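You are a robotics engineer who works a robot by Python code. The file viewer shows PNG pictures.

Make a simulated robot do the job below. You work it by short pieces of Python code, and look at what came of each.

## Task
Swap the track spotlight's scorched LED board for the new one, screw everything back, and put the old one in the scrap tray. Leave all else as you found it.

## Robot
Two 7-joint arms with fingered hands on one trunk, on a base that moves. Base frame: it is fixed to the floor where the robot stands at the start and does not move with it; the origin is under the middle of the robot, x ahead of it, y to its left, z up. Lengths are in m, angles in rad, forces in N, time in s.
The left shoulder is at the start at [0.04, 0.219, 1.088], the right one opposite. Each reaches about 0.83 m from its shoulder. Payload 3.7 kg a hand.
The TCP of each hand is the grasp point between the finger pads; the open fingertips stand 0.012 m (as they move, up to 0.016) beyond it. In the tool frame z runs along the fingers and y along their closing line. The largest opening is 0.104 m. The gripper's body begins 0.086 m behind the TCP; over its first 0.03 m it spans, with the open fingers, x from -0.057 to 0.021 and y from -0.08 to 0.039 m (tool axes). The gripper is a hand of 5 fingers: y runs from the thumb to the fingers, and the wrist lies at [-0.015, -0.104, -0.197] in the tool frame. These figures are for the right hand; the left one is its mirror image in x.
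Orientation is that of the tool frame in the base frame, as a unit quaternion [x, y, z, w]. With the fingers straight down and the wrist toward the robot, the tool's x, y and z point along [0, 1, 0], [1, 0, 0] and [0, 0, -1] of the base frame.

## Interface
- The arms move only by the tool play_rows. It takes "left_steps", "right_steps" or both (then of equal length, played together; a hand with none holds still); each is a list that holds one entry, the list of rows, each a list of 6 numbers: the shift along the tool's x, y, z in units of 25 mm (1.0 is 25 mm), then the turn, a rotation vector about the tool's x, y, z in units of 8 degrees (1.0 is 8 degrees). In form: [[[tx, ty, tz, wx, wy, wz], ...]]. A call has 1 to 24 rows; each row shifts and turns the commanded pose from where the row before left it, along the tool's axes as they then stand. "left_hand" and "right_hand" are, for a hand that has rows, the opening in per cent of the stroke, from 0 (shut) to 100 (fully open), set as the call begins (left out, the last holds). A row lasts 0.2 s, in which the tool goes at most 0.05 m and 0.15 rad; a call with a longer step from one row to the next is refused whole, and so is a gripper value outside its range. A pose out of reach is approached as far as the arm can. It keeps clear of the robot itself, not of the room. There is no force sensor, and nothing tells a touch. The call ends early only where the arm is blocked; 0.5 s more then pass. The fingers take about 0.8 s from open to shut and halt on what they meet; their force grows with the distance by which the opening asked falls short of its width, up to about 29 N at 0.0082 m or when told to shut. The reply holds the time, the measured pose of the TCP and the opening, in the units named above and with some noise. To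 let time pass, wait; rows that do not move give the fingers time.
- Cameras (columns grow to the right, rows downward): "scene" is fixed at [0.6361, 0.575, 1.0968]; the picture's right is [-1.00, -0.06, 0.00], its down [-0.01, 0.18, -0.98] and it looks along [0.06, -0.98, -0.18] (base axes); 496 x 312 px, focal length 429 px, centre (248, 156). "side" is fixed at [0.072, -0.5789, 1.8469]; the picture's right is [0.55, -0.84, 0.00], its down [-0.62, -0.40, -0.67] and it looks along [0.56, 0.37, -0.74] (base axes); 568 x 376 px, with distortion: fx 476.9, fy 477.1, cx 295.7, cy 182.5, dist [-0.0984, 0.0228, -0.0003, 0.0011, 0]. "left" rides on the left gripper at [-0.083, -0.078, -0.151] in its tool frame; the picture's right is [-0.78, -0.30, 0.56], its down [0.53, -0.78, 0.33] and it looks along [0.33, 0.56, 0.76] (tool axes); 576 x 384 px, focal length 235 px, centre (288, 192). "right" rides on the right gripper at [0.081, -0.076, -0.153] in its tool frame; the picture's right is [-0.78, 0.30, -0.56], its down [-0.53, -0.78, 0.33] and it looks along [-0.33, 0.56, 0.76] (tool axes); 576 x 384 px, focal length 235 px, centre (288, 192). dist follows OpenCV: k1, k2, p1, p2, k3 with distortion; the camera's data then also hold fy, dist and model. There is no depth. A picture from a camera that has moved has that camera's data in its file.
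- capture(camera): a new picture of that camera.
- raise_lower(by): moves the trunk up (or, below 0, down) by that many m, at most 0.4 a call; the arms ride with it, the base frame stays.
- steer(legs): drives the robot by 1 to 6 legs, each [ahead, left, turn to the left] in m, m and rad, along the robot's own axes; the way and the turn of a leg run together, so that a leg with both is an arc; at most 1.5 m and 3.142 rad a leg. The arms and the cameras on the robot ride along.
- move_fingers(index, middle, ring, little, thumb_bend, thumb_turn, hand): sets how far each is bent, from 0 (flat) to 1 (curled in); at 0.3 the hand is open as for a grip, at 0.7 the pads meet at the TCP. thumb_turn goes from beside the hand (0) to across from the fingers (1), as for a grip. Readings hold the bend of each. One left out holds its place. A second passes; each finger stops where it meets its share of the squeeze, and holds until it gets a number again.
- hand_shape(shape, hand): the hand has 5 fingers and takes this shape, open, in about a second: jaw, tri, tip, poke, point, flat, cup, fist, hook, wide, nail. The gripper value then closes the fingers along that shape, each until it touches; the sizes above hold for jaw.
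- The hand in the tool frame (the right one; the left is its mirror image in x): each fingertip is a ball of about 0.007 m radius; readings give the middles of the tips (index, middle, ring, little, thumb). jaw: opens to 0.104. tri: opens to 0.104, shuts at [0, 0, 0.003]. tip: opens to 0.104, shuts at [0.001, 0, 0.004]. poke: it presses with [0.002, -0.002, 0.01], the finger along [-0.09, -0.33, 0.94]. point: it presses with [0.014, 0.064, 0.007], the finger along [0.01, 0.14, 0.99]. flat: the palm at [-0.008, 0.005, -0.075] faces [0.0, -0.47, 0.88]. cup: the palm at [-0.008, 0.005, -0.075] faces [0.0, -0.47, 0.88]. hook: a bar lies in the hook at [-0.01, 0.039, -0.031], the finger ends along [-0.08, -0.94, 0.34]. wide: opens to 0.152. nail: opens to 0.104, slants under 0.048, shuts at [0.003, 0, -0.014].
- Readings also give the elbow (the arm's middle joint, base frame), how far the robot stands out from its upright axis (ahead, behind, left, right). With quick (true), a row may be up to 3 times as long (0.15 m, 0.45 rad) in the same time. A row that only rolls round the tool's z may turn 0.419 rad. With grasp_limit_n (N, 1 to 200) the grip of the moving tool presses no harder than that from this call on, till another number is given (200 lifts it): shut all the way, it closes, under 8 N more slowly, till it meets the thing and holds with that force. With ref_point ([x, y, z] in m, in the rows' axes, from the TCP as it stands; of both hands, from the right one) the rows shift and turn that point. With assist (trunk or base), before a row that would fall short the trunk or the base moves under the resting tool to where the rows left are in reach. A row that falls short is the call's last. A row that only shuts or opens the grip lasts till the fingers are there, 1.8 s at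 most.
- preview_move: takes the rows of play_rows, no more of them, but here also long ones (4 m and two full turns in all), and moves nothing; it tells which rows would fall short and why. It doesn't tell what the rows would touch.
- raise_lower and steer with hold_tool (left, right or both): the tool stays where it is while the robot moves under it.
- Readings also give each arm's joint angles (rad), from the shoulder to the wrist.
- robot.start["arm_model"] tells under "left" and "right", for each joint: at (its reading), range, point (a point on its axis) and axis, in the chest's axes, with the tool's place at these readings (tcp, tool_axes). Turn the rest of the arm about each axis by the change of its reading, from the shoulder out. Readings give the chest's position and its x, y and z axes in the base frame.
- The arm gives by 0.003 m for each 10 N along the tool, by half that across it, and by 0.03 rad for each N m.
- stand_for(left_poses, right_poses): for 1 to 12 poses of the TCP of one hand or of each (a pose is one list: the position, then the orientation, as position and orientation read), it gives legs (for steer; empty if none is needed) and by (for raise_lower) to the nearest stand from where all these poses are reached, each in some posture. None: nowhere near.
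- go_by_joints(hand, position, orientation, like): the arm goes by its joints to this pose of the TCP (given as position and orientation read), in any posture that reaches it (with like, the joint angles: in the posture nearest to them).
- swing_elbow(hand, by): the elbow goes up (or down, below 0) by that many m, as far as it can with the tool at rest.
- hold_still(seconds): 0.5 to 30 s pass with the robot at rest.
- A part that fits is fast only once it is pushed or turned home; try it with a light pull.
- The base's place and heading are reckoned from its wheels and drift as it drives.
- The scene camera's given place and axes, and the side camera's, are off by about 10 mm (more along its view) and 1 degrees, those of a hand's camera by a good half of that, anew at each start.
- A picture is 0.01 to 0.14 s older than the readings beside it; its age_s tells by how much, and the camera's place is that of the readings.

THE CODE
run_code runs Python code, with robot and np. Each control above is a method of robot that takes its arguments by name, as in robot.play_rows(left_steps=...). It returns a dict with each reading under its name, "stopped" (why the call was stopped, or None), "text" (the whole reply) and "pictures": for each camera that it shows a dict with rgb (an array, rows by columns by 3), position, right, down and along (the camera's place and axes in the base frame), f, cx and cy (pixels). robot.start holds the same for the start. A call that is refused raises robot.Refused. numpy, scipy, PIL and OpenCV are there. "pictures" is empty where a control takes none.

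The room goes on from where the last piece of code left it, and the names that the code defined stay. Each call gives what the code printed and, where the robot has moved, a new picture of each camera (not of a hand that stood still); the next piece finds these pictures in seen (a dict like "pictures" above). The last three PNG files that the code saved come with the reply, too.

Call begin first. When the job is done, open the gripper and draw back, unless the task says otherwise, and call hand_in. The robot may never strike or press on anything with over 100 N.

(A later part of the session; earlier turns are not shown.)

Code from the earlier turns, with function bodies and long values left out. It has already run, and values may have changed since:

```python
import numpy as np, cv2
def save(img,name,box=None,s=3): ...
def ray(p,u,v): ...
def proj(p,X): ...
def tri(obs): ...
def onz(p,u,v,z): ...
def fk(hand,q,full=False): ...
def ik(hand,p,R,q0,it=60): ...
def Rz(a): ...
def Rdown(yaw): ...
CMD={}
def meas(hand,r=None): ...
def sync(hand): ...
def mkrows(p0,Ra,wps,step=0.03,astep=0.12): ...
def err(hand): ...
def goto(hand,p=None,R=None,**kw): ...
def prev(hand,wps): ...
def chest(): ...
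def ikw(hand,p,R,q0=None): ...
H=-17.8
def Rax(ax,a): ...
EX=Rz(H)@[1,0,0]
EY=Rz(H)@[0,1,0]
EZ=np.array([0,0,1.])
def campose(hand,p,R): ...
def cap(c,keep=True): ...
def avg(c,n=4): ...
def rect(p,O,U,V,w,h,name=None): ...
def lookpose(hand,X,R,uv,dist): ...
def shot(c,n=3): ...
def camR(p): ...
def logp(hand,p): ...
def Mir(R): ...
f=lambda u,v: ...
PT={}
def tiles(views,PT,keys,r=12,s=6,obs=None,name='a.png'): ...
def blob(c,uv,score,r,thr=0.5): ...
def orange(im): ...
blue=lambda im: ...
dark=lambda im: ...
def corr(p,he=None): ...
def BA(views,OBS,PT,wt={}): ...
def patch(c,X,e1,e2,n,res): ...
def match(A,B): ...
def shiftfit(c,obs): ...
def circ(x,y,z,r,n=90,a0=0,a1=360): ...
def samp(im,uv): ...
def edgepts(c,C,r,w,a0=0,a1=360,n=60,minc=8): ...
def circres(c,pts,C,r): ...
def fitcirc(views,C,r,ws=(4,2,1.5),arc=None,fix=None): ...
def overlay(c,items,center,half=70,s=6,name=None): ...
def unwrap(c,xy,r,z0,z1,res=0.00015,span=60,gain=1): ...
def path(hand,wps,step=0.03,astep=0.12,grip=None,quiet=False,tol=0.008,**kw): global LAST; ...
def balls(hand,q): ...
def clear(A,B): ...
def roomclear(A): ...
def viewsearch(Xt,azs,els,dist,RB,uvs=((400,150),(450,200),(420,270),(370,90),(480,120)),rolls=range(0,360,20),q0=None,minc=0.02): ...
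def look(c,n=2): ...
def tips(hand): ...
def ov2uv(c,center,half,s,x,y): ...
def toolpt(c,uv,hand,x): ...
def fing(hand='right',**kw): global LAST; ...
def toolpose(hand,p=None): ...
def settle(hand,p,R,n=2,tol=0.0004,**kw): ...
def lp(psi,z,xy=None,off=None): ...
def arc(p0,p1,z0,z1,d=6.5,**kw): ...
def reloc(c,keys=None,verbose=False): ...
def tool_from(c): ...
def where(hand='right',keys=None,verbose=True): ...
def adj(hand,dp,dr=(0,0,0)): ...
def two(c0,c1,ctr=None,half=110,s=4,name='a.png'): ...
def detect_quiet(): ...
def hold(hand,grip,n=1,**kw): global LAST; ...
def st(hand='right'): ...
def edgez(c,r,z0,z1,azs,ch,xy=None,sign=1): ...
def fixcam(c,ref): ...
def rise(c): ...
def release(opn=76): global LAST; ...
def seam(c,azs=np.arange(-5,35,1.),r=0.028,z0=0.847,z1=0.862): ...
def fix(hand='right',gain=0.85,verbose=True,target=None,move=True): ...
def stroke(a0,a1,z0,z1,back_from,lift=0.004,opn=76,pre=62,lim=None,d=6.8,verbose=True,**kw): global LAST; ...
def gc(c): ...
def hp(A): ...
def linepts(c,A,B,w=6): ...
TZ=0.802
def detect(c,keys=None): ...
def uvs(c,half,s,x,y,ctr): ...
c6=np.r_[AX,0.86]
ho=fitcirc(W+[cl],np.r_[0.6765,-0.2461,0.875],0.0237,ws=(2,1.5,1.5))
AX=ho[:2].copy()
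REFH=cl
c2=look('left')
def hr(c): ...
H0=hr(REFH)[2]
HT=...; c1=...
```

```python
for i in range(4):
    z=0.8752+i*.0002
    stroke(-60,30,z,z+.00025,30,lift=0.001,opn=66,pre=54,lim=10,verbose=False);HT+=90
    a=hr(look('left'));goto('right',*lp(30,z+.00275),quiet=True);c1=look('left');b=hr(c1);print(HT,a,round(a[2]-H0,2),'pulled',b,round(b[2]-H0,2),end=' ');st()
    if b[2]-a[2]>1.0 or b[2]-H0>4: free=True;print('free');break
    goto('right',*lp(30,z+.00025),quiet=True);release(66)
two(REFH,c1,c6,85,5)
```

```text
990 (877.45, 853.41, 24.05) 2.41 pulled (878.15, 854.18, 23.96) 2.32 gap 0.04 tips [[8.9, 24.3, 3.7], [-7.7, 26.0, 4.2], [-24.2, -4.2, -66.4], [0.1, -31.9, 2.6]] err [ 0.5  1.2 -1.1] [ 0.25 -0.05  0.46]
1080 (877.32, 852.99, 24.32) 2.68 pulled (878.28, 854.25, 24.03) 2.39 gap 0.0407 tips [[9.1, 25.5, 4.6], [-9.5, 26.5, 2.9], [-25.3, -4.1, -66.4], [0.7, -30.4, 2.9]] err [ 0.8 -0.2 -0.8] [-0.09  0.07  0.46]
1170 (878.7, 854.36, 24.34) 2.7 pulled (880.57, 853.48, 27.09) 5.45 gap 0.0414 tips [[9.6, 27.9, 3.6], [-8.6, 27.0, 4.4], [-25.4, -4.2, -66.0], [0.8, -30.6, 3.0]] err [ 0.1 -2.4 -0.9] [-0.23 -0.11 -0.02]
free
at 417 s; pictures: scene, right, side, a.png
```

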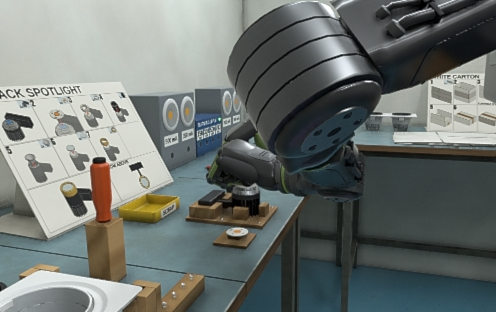

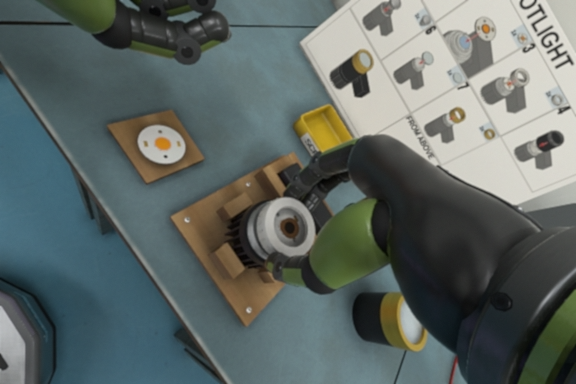

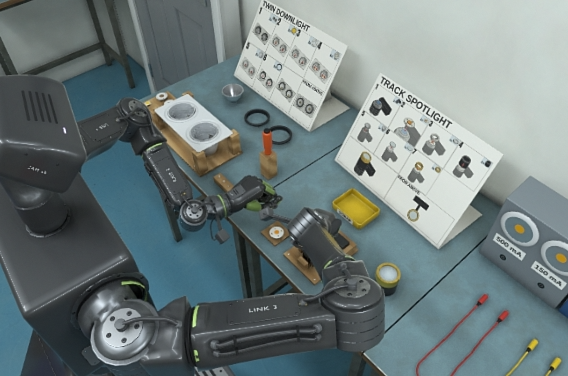

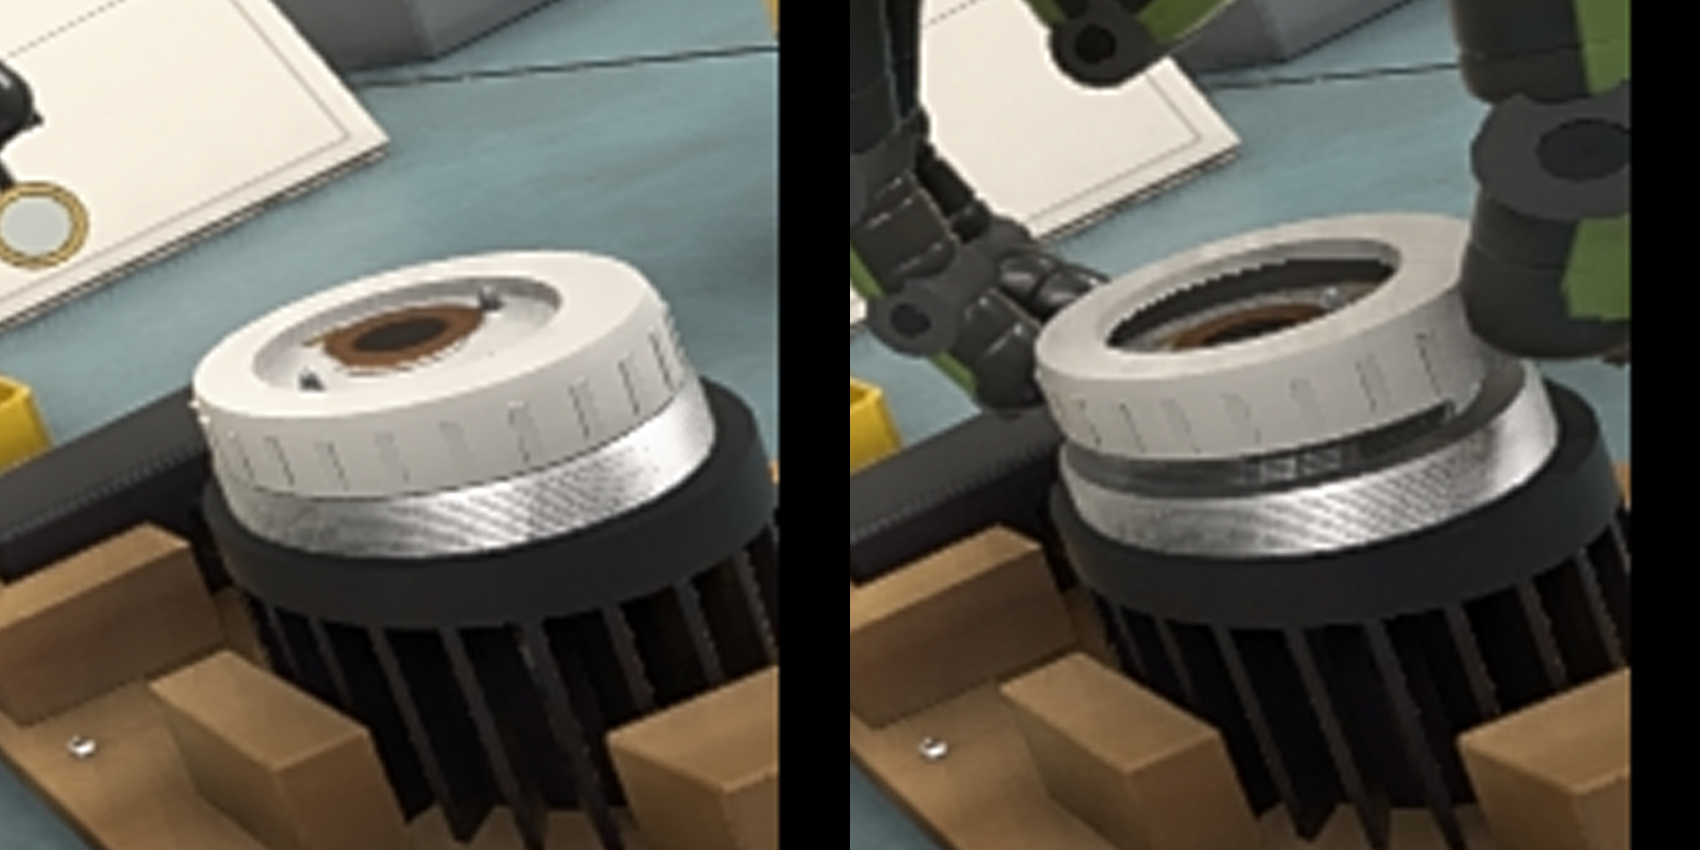

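```python
print(CMD['right'][0])
goto('right',*lp(30,0.892),step=0.002);c0=look('left')
goto('right',*lp(30,0.915),step=0.006);c1=look('left');two(c0,c1,np.r_[AX,0.875],85,5);st()
HP=AX-0.125*EY[:2]-0.015*EX[:2]
path('right',[lp(-10,0.915,HP),lp(-10,0.83,HP)],step=0.02,astep=0.08)
cr,p_,R_=where();overlay(cr,[circ(*HP,TZ,0.024)],np.r_[HP,0.82],90,5,'b.png');st()
```

```text
[ 0.6759 -0.2466  0.8783]
right at [ 0.6755 -0.247   0.8903] err mm [-0.4 -0.4 -1.7] deg [-0.23 -0.11 -0.02] gap 0.0411
right at [ 0.6758 -0.2462  0.9136] err mm [-0.1  0.4 -1.4] deg [-0.23 -0.11 -0.02] gap 0.0411
gap 0.0411 tips [[8.8, 26.9, 4.6], [-8.6, 27.0, 4.4], [-25.4, -4.2, -66.0], [0.8, -30.6, 3.0]] err [-0.1  0.4 -1.4] [-0.23 -0.11 -0.02]
right at [ 0.6242 -0.3612  0.8266] err mm [ 0.8 -0.3 -3.4] deg [0.04 0.16 0.22] gap 0.0411
reloc ['s2', 's4'] [-0.49 -0.46  0.12 -0.3   0.33  0.64] res [ 0.12  0.07 -0.11 -0.06]
right seen - cmd mm [ 0.81 -0.14 -2.46] deg [-0.04 -0.07  0.26] n 2
gap 0.0411 tips [[8.8, 26.9, 4.6], [-8.6, 27.0, 4.4], [-25.4, -4.2, -66.0], [0.8, -30.6, 3.0]] err [ 0.8 -0.3 -3.4] [0.04 0.16 0.22]
at 423 s; pictures: scene, right, side, a.png, b.png
```

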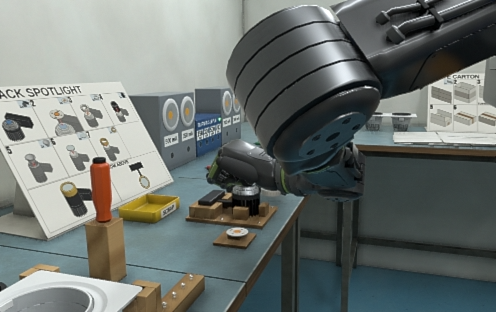

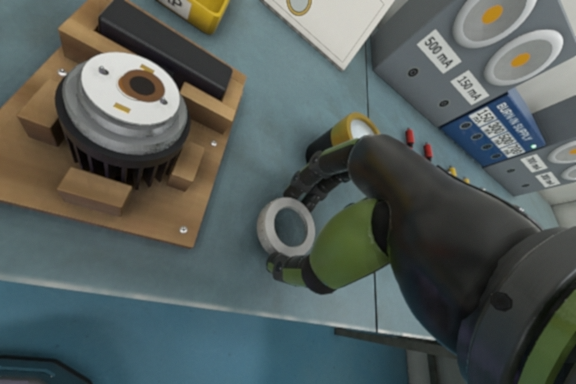

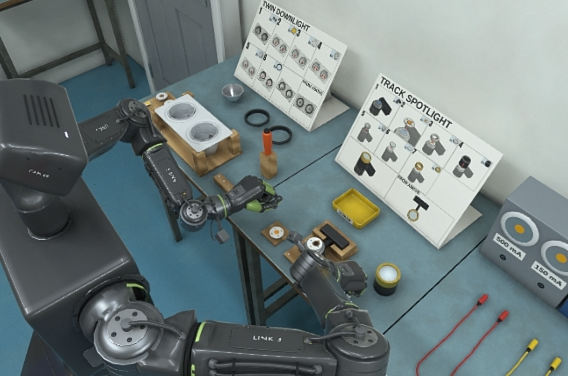

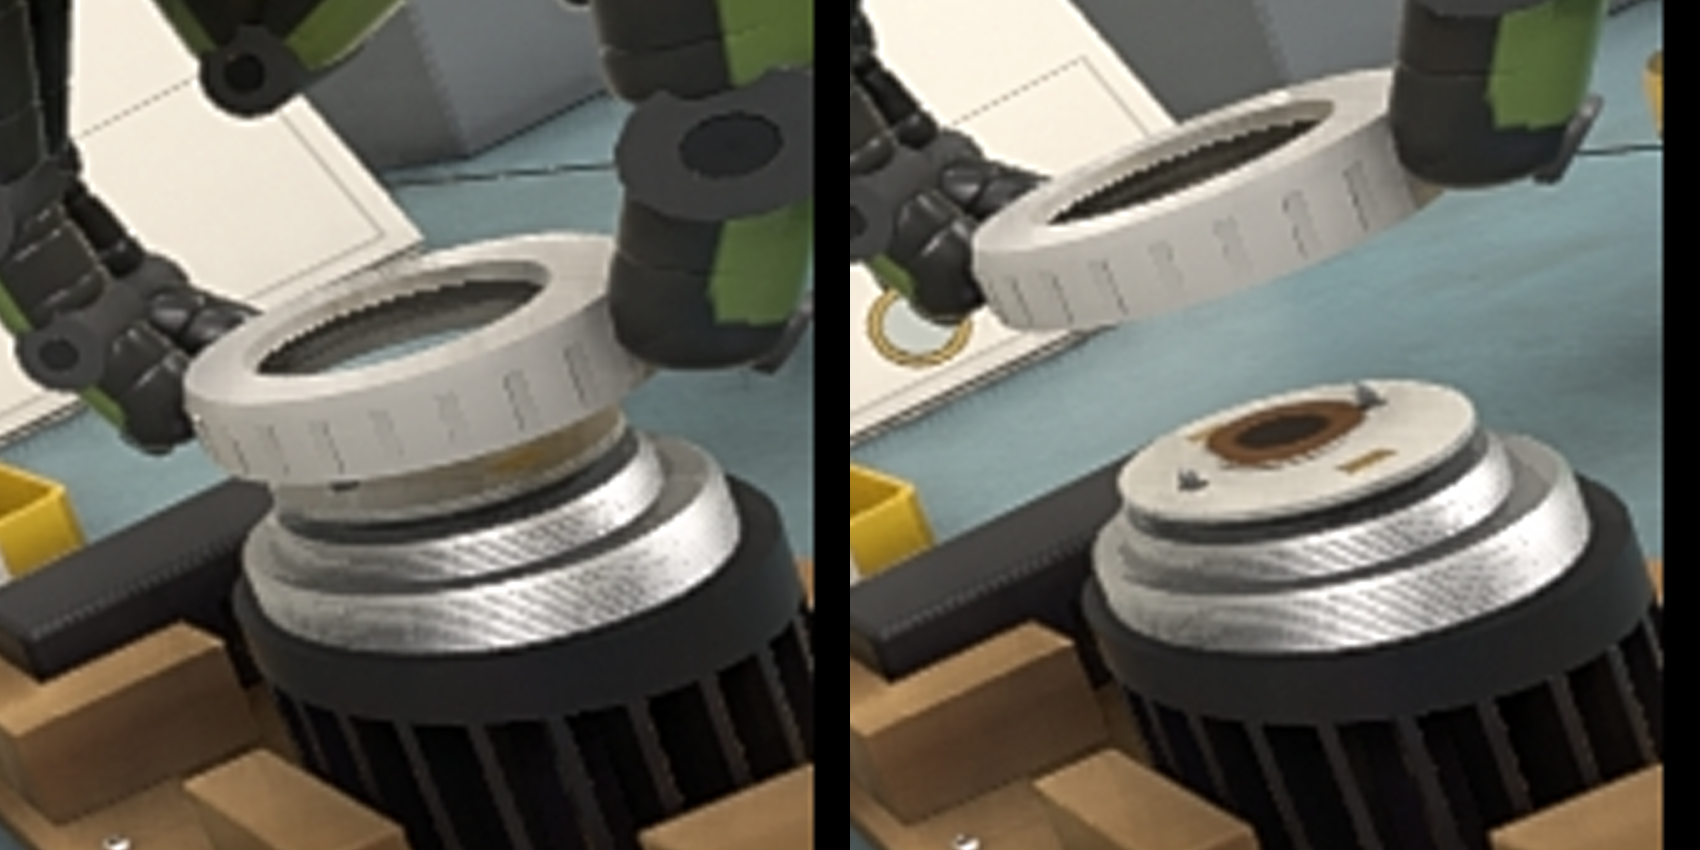

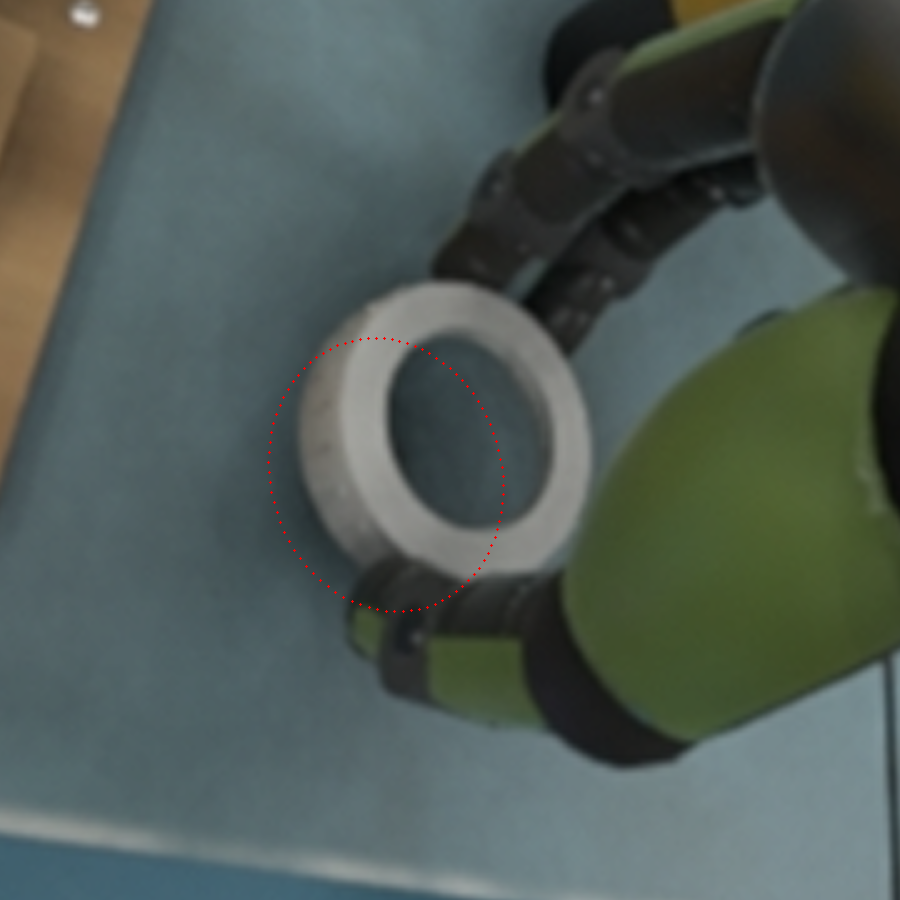

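```python
adj('right',(0.8,-0.2,-2.6))
goto('right',*lp(-10,0.8138,HP),step=0.004);st()
hold('right',52,2);hold('right',68,1)
goto('right',*lp(-10,0.90,HP),step=0.015)
cr=reloc(look('right'),verbose=True);RING=fitcirc([cr],np.r_[HP,TZ+0.012],0.024,ws=(4,2,1.5),fix=[3])
W=[]
for psi in(0,-55,30):
    goto('right',*lp(psi,0.905));W.append(reloc(look('right',4),verbose=True))
cl=reloc(look('left',4),verbose=True)
ob=fitcirc(W+[cl],np.r_[AX,0.8718],0.019,ws=(2,1.5,1.5))
save(np.hstack([overlay(c,[circ(*ob)],np.r_[AX,0.87],36,8) for c in W]),'a.png',s=1)
overlay(cl,[circ(*ob)],np.r_[AX,0.865],60,10,'b.png');
```

```text
right at [ 0.6225 -0.3622  0.8148] err mm [-0.9 -1.3  1. ] deg [ 0.   -0.    0.22] gap 0.041
gap 0.041 tips [[8.8, 26.9, 4.6], [-8.6, 27.0, 4.4], [-25.4, -4.2, -66.0], [-0.1, -29.7, 3.4]] err [-0.9 -1.3  1. ] [ 0.   -0.    0.22]
gap 0.0549 tips [[9.0, 34.2, 3.6], [-9.7, 34.5, 3.8], [-25.2, -6.2, -56.5], [0.0, -35.4, 2.8]] err [-0.9 -1.4  1.2] [ 0.   -0.    0.22] None
gap 0.0702 tips [[8.9, 41.9, 3.7], [-9.6, 42.0, 3.9], [-25.2, -6.2, -56.5], [-0.1, -42.3, 2.8]] err [-0.9 -1.3  1.2] [ 0.   -0.    0.22] None
right at [ 0.6225 -0.3606  0.9028] err mm [-0.9  0.3  2.8] deg [ 0.06 -0.1   0.22] gap 0.0712
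reloc ['s1', 's2', 's3', 's4'] [-0.59  0.5  -0.11  0.19  0.59  3.23] res [ 0.    0.08  0.1  -0.01 -0.04  0.03 -0.09 -0.11]
circle [ 0.6238 -0.3594  0.8134  0.024 ] mad mm 0.07
right at [ 0.6757 -0.247   0.9109] err mm [-0.2 -0.5  5.9] deg [-0.09 -0.07  0.23] gap 0.0712
reloc ['s1', 's2', 's3'] [-0.3   0.2  -0.35  0.37  0.29  0.39] res [ 0.03  0.09 -0.04 -0.06 -0.02 -0.02]
right at [ 0.6752 -0.2469  0.9056] err mm [-0.9 -0.6  0.6] deg [-0.13  0.1  -0.18] gap 0.0712
reloc ['s1', 's2', 's3', 's4'] [-1.12  0.51  0.75  0.17  0.71  0.22] res [ 0.02  0.22 -0.11 -0.08  0.05  0.04  0.07 -0.16]
right at [ 0.6743 -0.2468  0.905 ] err mm [-1.6 -0.2  0. ] deg [-0.11  0.23 -0.02] gap 0.0712
reloc ['s1', 's2', 's3', 's4'] [-0.18  0.23  0.5  -0.08 -0.18  1.07] res [-0.03  0.15 -0.01  0.04 -0.02 -0.14  0.07 -0.1 ]
reloc ['s1', 's3'] [-0.82 -0.06 -0.01 -0.11  0.1  -0.12] res [ 0.04  0.03 -0.05 -0.05]
circle [ 0.6776 -0.2474  0.8712  0.0193] mad mm 0.15
at 436 s; pictures: scene, right, side, a.png, b.png
```

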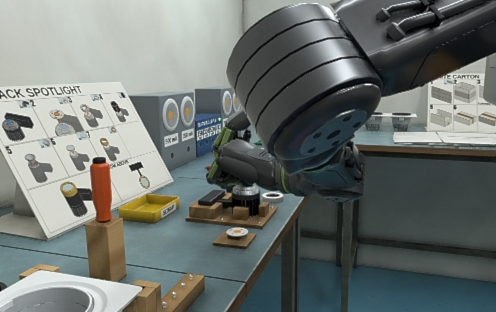

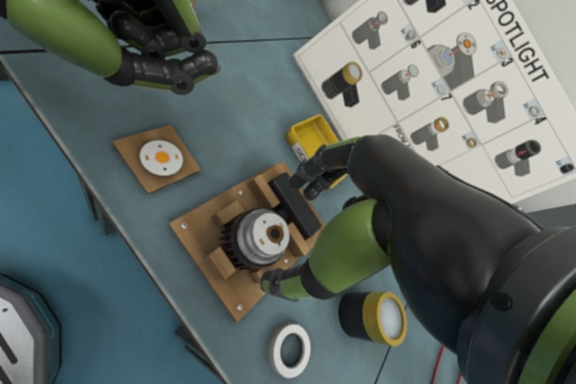

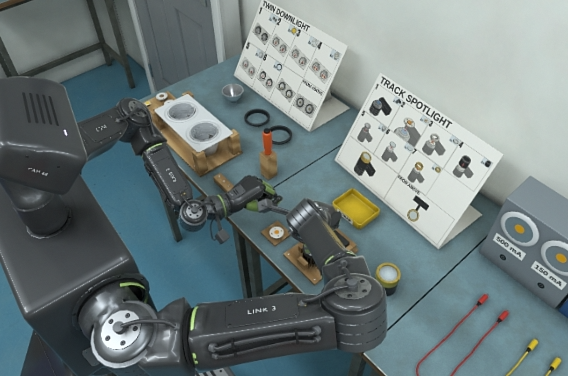

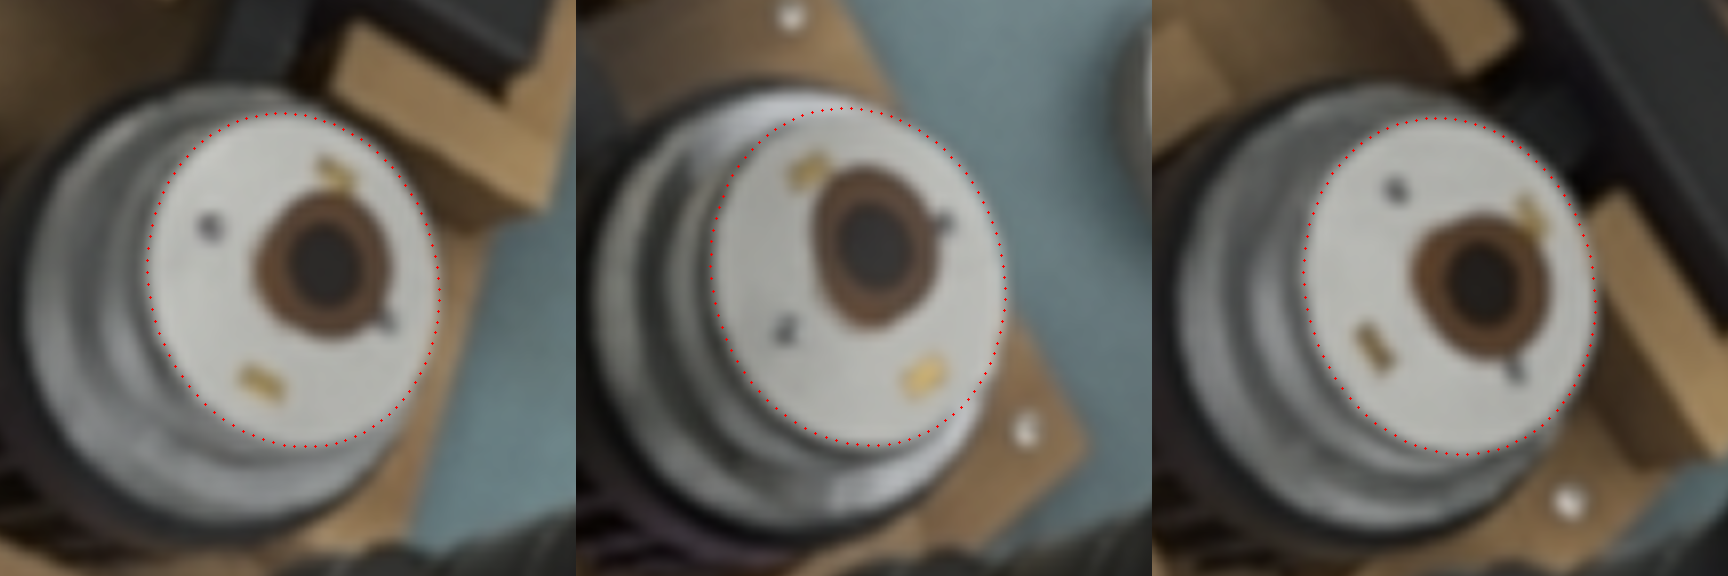

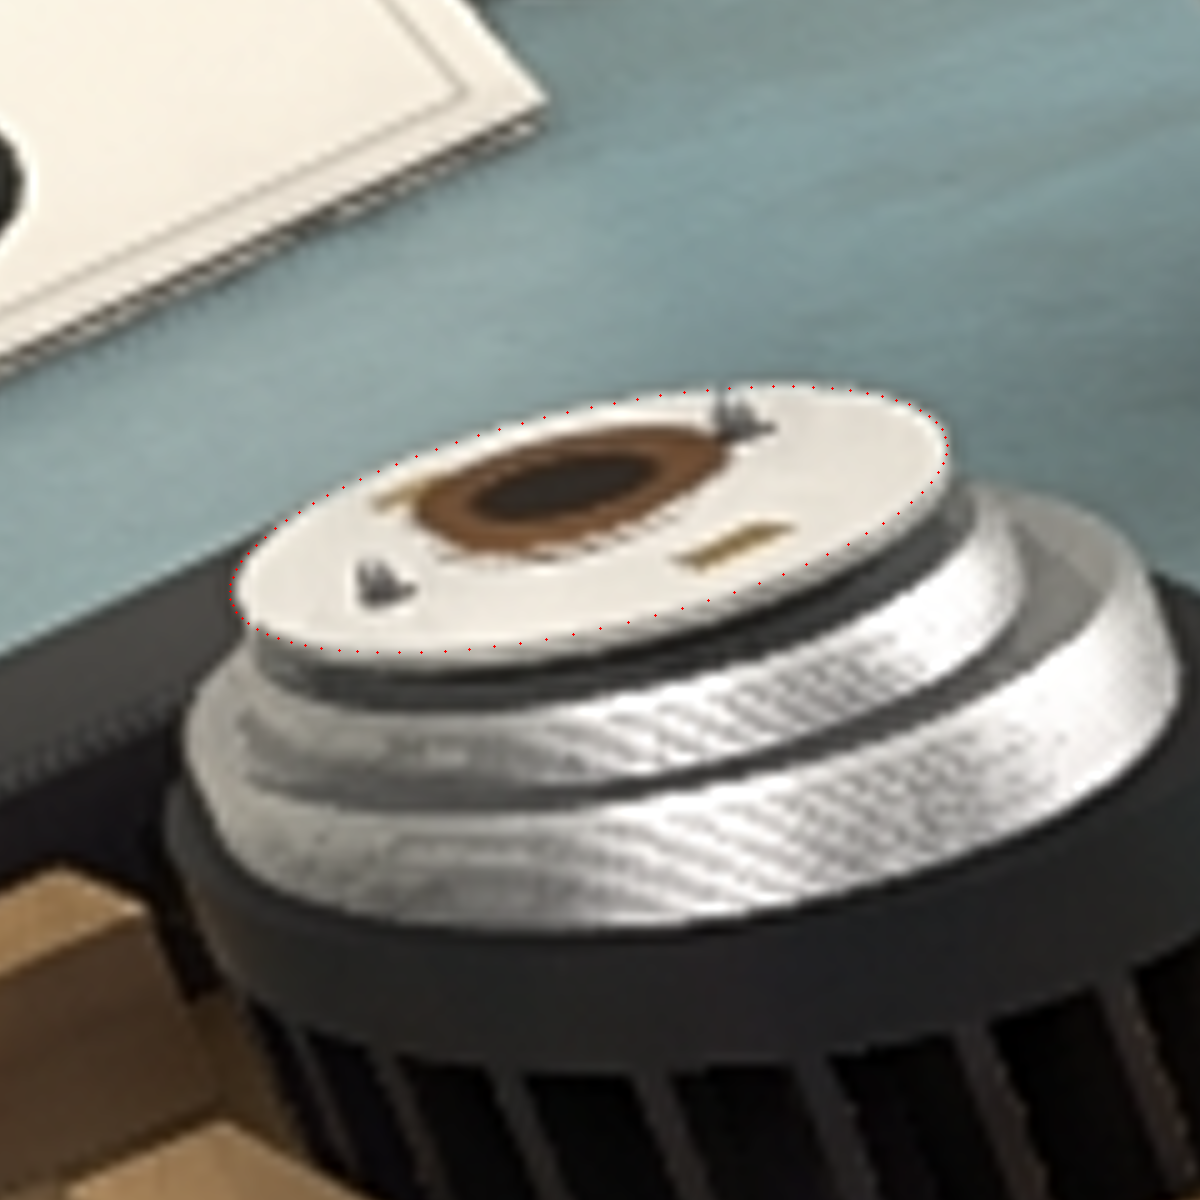

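```python
AX=ob[:2].copy();OLDV=W+[cl]
# side profile: silhouette points of the enlarged left picture
def sil(c,uv,xy):
    o,d=ray(c,*uv);n=np.cross(d,EZ);n/=np.linalg.norm(n);t=((xy-o[:2])@d[:2])/(d[:2]@d[:2]);return round((o[:2]-xy)@n[:2]*1000,1),round((o+t*d)[2]*1000,1)
ctr=np.r_[ho[:2],0.865]
for xy in((232,590),(238,612),(250,625),(258,655),(225,660),(186,730),(948,445),(953,470),(975,505),(1005,520),(1026,575),(1120,520),(1180,680)):print(xy,sil(cl,ov2uv(cl,ctr,60,10,*xy),AX))
b1=fitcirc([cl],np.r_[AX,0.867],0.0205,ws=(1.5,1.5),arc=(-60,60),fix=[0,1]);b2=fitcirc([cl],np.r_[AX,0.8615],0.0243,ws=(1.5,1.5),arc=(-60,60),fix=[0,1])
goto('right',*lp(40,0.905))
LAST=robot.hand_shape(shape='nail',hand='right');print(LAST['right_fingertips'])
ims=[]
for g in(50,44,36):
    hold('right',g,3);c=reloc(look('left'));ims.append(overlay(c,[tips('right')[[0,4]],[meas('right')[0]]],np.r_[AX,0.895],75,4))
save(np.hstack(ims),'a.png',s=1)
```

```text
(232, 590) (np.float64(-19.0), np.float64(872.3))
(238, 612) (np.float64(-19.1), np.float64(870.5))
(250, 625) (np.float64(-18.8), np.float64(869.2))
(258, 655) (np.float64(-19.0), np.float64(866.7))
(225, 660) (np.float64(-21.0), np.float64(867.1))
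(186, 730) (np.float64(-25.0), np.float64(862.5))
(948, 445) (np.float64(19.2), np.float64(870.5))
(953, 470) (np.float64(19.1), np.float64(868.7))
(975, 505) (np.float64(19.5), np.float64(866.0))
(1005, 520) (np.float64(20.5), np.float64(864.6))
(1026, 575) (np.float64(20.6), np.float64(860.5))
(1120, 520) (np.float64(25.3), np.float64(863.4))
(1180, 680) (np.float64(25.5), np.float64(851.7))
circle [ 0.6776 -0.2474  0.8663  0.0194] mad mm 0.07
circle [ 0.6776 -0.2474  0.8615  0.0247] mad mm 0.07
right at [ 0.6767 -0.2476  0.906 ] err mm [-0.6 -0.1  1. ] deg [-0.22 -0.13  0.07] gap 0.0712
[[-0.0006, 0.0577, 0.0022], [-0.0086, -0.0041, -0.0429], [-0.0252, -0.0062, -0.0565], [-0.0374, -0.0079, -0.0618], [-0.0003, -0.0585, 0.0016]]
gap 0.0519 tips [[1.9, 32.9, -10.8], [-8.6, -3.6, -46.1], [-25.2, -6.9, -55.4], [0.8, -33.8, -12.2]] err [-0.6  0.1  1. ] [-0.16 -0.03 -0.03] None
gap 0.0442 tips [[1.5, 30.6, -12.8], [-8.6, -3.6, -46.1], [-25.1, -7.0, -56.4], [0.9, -30.6, -14.3]] err [-0.6  0.1  1. ] [-0.16 -0.03 -0.03] None
gap 0.037 tips [[2.0, 26.7, -14.2], [-9.3, -3.3, -47.2], [-25.3, -7.0, -55.3], [0.7, -27.0, -15.0]] err [-0.6  0.1  1. ] [-0.16 -0.03 -0.03] None
at 442 s; pictures: scene, right, side, a.png
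```

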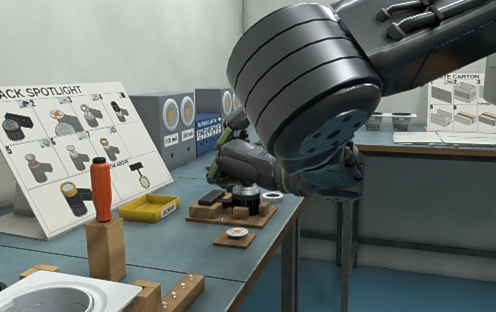

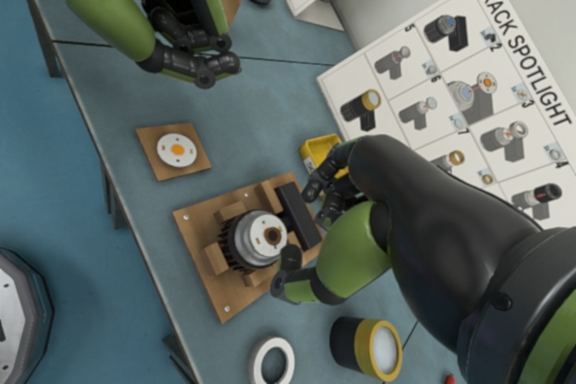

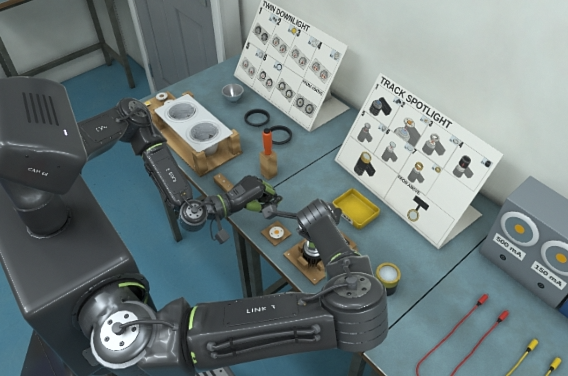

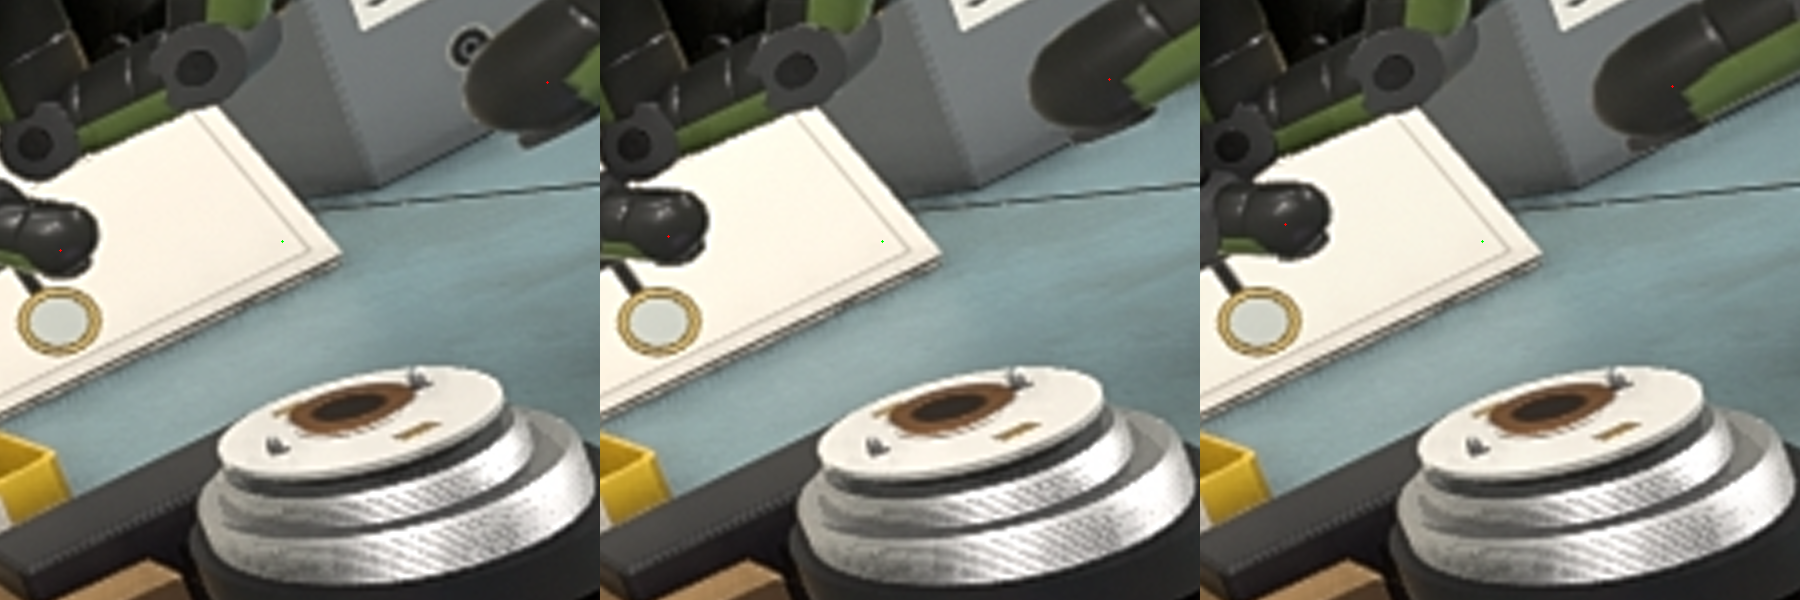

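```python
overlay(cl,[],PT['led'],45,12,'b.png')
goto('right',*lp(20,0.95))
LAST=robot.hand_shape(shape='tri',hand='right')
PARKR=(np.array([0.60,-0.50,1.0]),Rdown(H+5));print(prev('right',[PARKR]));path('right',[PARKR])
sync('left')
wps=[(CMD['left'][0]+[0.01,0,0.07],CMD['left'][1]),(np.r_[AX,0.96]+0.06*EY,Rdown(H-20))];print(prev('left',wps));path('left',wps)
LAST=robot.hand_shape(shape='tri',hand='left');print(LAST['left_fingertips'])
goto('left',*lp(-20,0.915),grip=56)
fix('left');c=reloc(look('left',4),verbose=True);x=fitcirc([c],ob[:3],ob[3],ws=(2,1.5),fix=[3]);print((x-ob)*1000)
overlay(c,[circ(*ob)],ob[:3],40,12,'a.png');
```

```text
right at [ 0.6746 -0.2482  0.9525] err mm [-2.7 -0.8  2.5] deg [-0.32 -0.01 -0.09] gap 0.037
every row is in reach
right fingertips at the last pose, as now bent (base frame): [[0.653, -0.506, 0.997], [0.648, -0.521, 0.998], [0.587, -0.523, 1.057], [0.583, -0.535, 1.064], [0.542, -0.486, 1.0]]
right at [ 0.5969 -0.502   1.0036] err mm [-3.1 -2.   3.6] deg [-0.25 -0.05  0.21] gap 0.0983
every row is in reach
left fingertips at the last pose, as now bent (base frame): [[0.689, -0.191, 1.019], [0.698, -0.178, 1.018], [0.705, -0.164, 1.024], [0.712, -0.155, 1.028], [0.699, -0.217, 0.981]]
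left at [ 0.6958 -0.1919  0.9604] err mm [-0.2 -1.6  0.4] deg [ 0.3  -0.36  0.01] gap 0.0962
[[-0.0082, 0.0537, 0.0052], [0.0091, 0.0509, 0.0048], [0.0249, -0.0082, -0.058], [0.0365, -0.0092, -0.0637], [-0.0026, -0.055, 0.0033]]
left at [ 0.679  -0.2488  0.917 ] err mm [ 1.6 -1.6  2. ] deg [ 0.3  -0.36  0.01] gap 0.057
fix [ 2.3 -0.4  1. ] [ 0.27 -0.33  0.07] 4 | reloc ['s1', 's2', 's3', 's4'] [ 1.25 -0.25  0.46 -0.27 -1.29  0.4 ] res [ 0.05  0.03  0.05 -0.08 -0.05 -0.1  -0.14  0.12]
circle [ 0.6781 -0.2472  0.8698  0.0193] mad mm 0.15
[ 0.4338  0.1752 -1.3458 -0.    ]
at 453 s; pictures: scene, right, left, side, b.png, a.png
```

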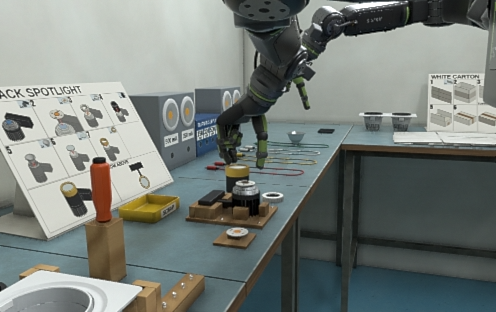

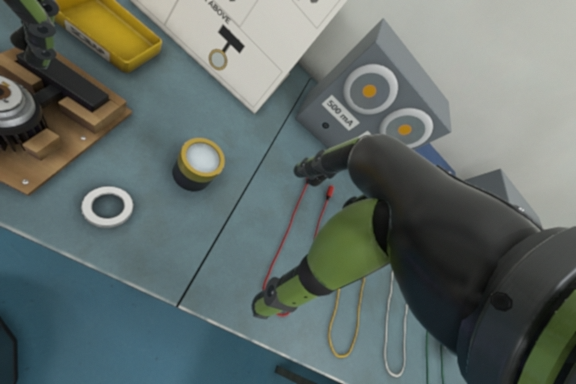

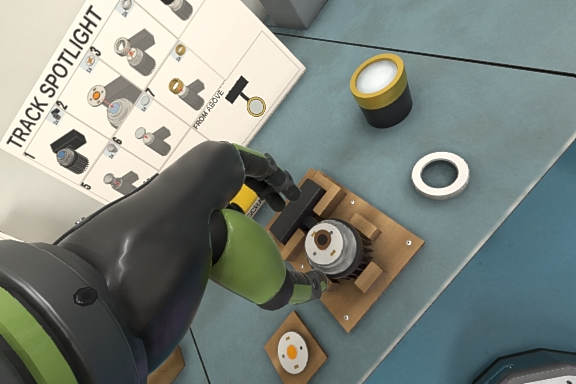

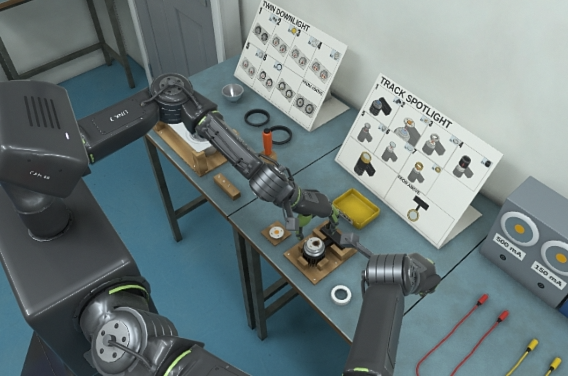

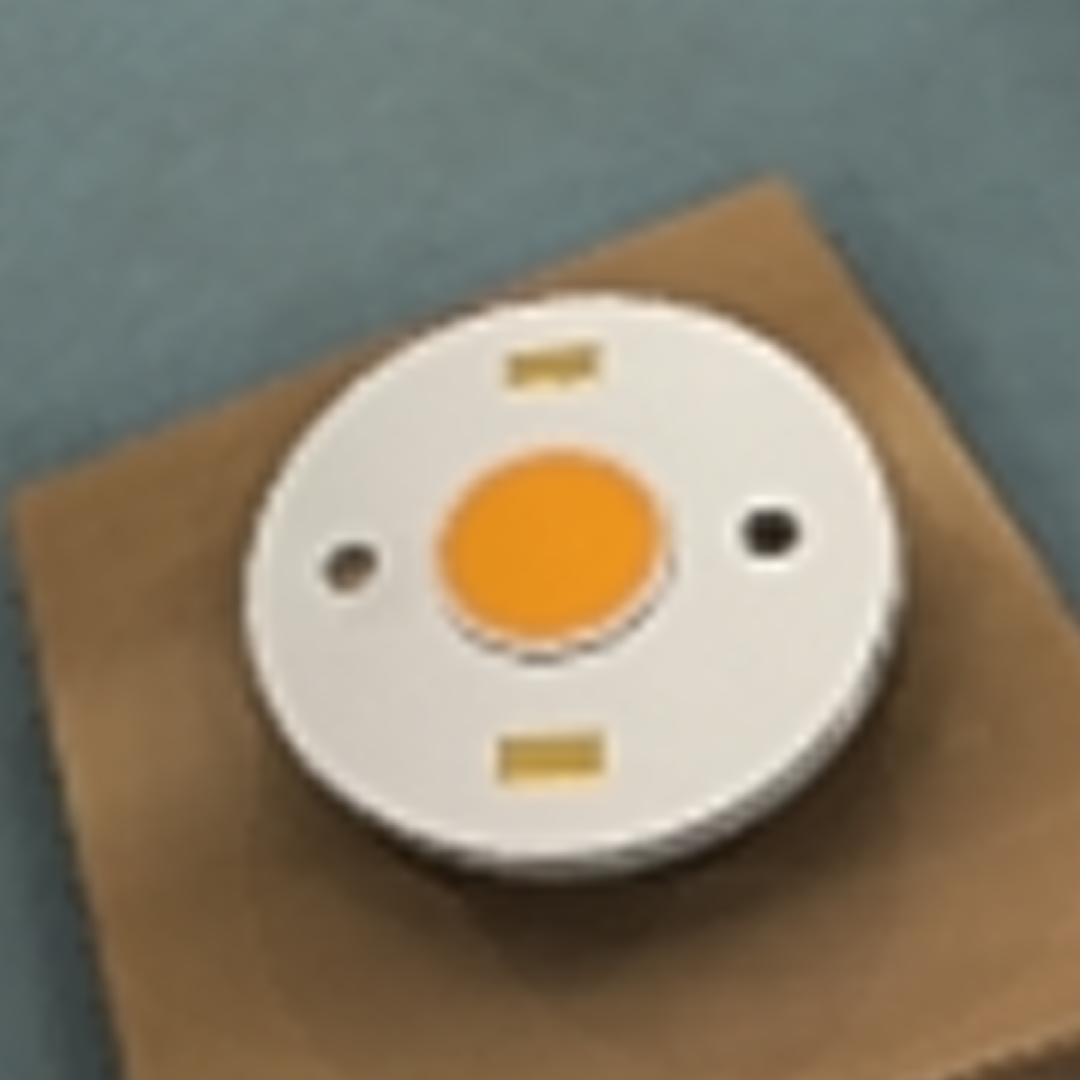

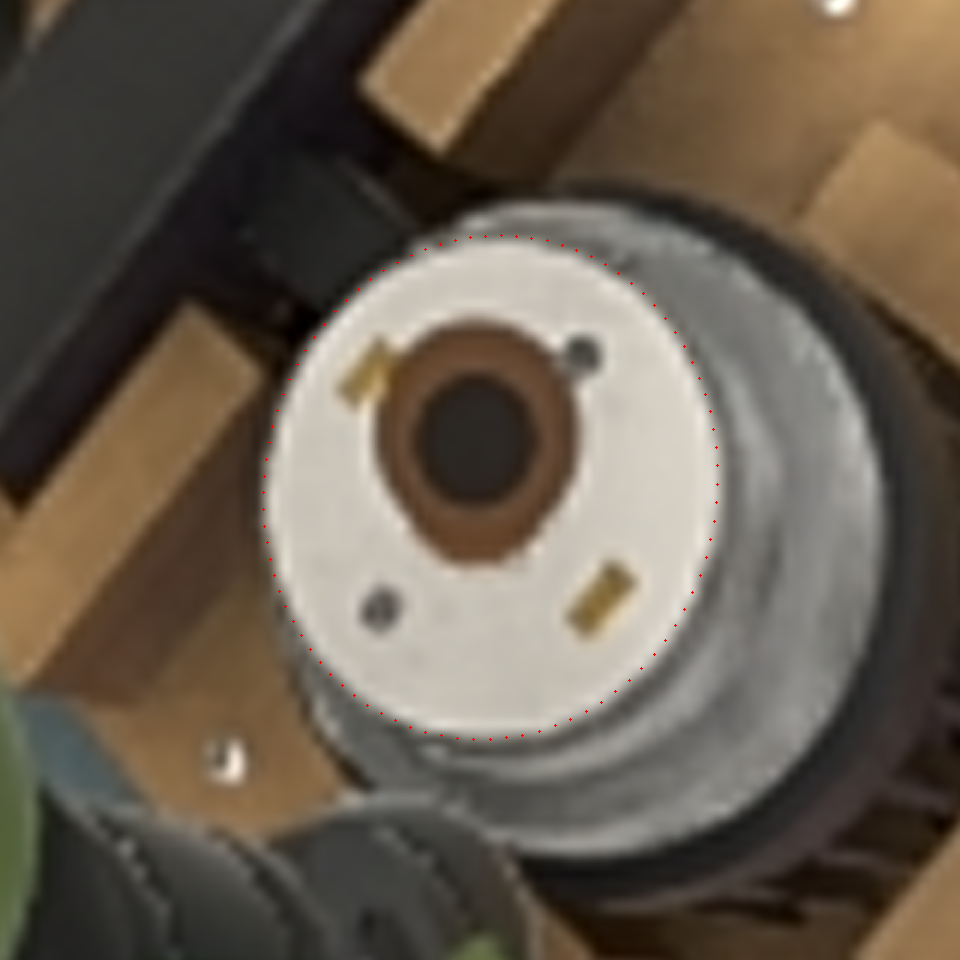

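```python
OFFL=np.array([0,0.0,0])
goto('left',*lp(-20,0.885,off=OFFL),step=0.01,grip=52);fix('left');goto('left',*lp(-20,0.8752,off=OFFL),step=0.004);fix('left');where('left')
hold('left',44,2);hold('left',0,4,grasp_limit_n=5)
c0=reloc(look('left'))
goto('left',*lp(-20,0.881,off=OFFL),step=0.0015);st('left');c1=reloc(look('left'))
two(c0,c1,ob[:3],50,8)
```

```text
left at [ 0.6774 -0.247   0.8859] err mm [-0.2  0.4  0.9] deg [0.   0.   0.01] gap 0.054
fix [-0.3  0.8 -0.2] [-0.    0.04  0.04] 4 | left at [ 0.678  -0.2492  0.8752] err mm [ 0.4 -1.8  0. ] deg [0.   0.   0.01] gap 0.054
fix [ 0.4 -0.7 -0.3] [-0.    0.02  0.07] 3 | reloc ['s1', 's2', 's4'] [-0.41  0.12 -0.39  0.09  0.55  0.74] res [ 0.02 -0.    0.04 -0.09 -0.05  0.15]
left seen - cmd mm [-0.3  -0.12  0.3 ] deg [-0.02 -0.05  0.13] n 3
gap 0.0461 tips [[-8.3, 30.1, 4.0], [9.7, 29.7, 4.1], [24.1, -6.9, -54.3], [0.5, -33.1, 2.8]] err [-0.6 -1.2  0.2] [ 0.05 -0.1   0.01] None
gap 0.031 tips [[-9.4, 20.8, 3.5], [10.0, 21.7, 3.6], [25.8, -7.4, -62.1], [-0.1, -24.1, 3.7]] err [-1.5 -1.4  2.6] [ 0.05 -0.1   0.01] None
left at [ 0.6766 -0.2463  0.8817] err mm [-1.   1.1  0.7] deg [ 0.05 -0.1   0.01] gap 0.0254
gap 0.0254 tips [[-8.2, 17.3, 3.2], [9.5, 19.8, 4.2], [25.0, -5.1, -62.5], [-1.0, -18.8, 2.0]] err [-1.   1.1  0.7] [ 0.05 -0.1   0.01]
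at 460 s; pictures: scene, left, side, a.png
```

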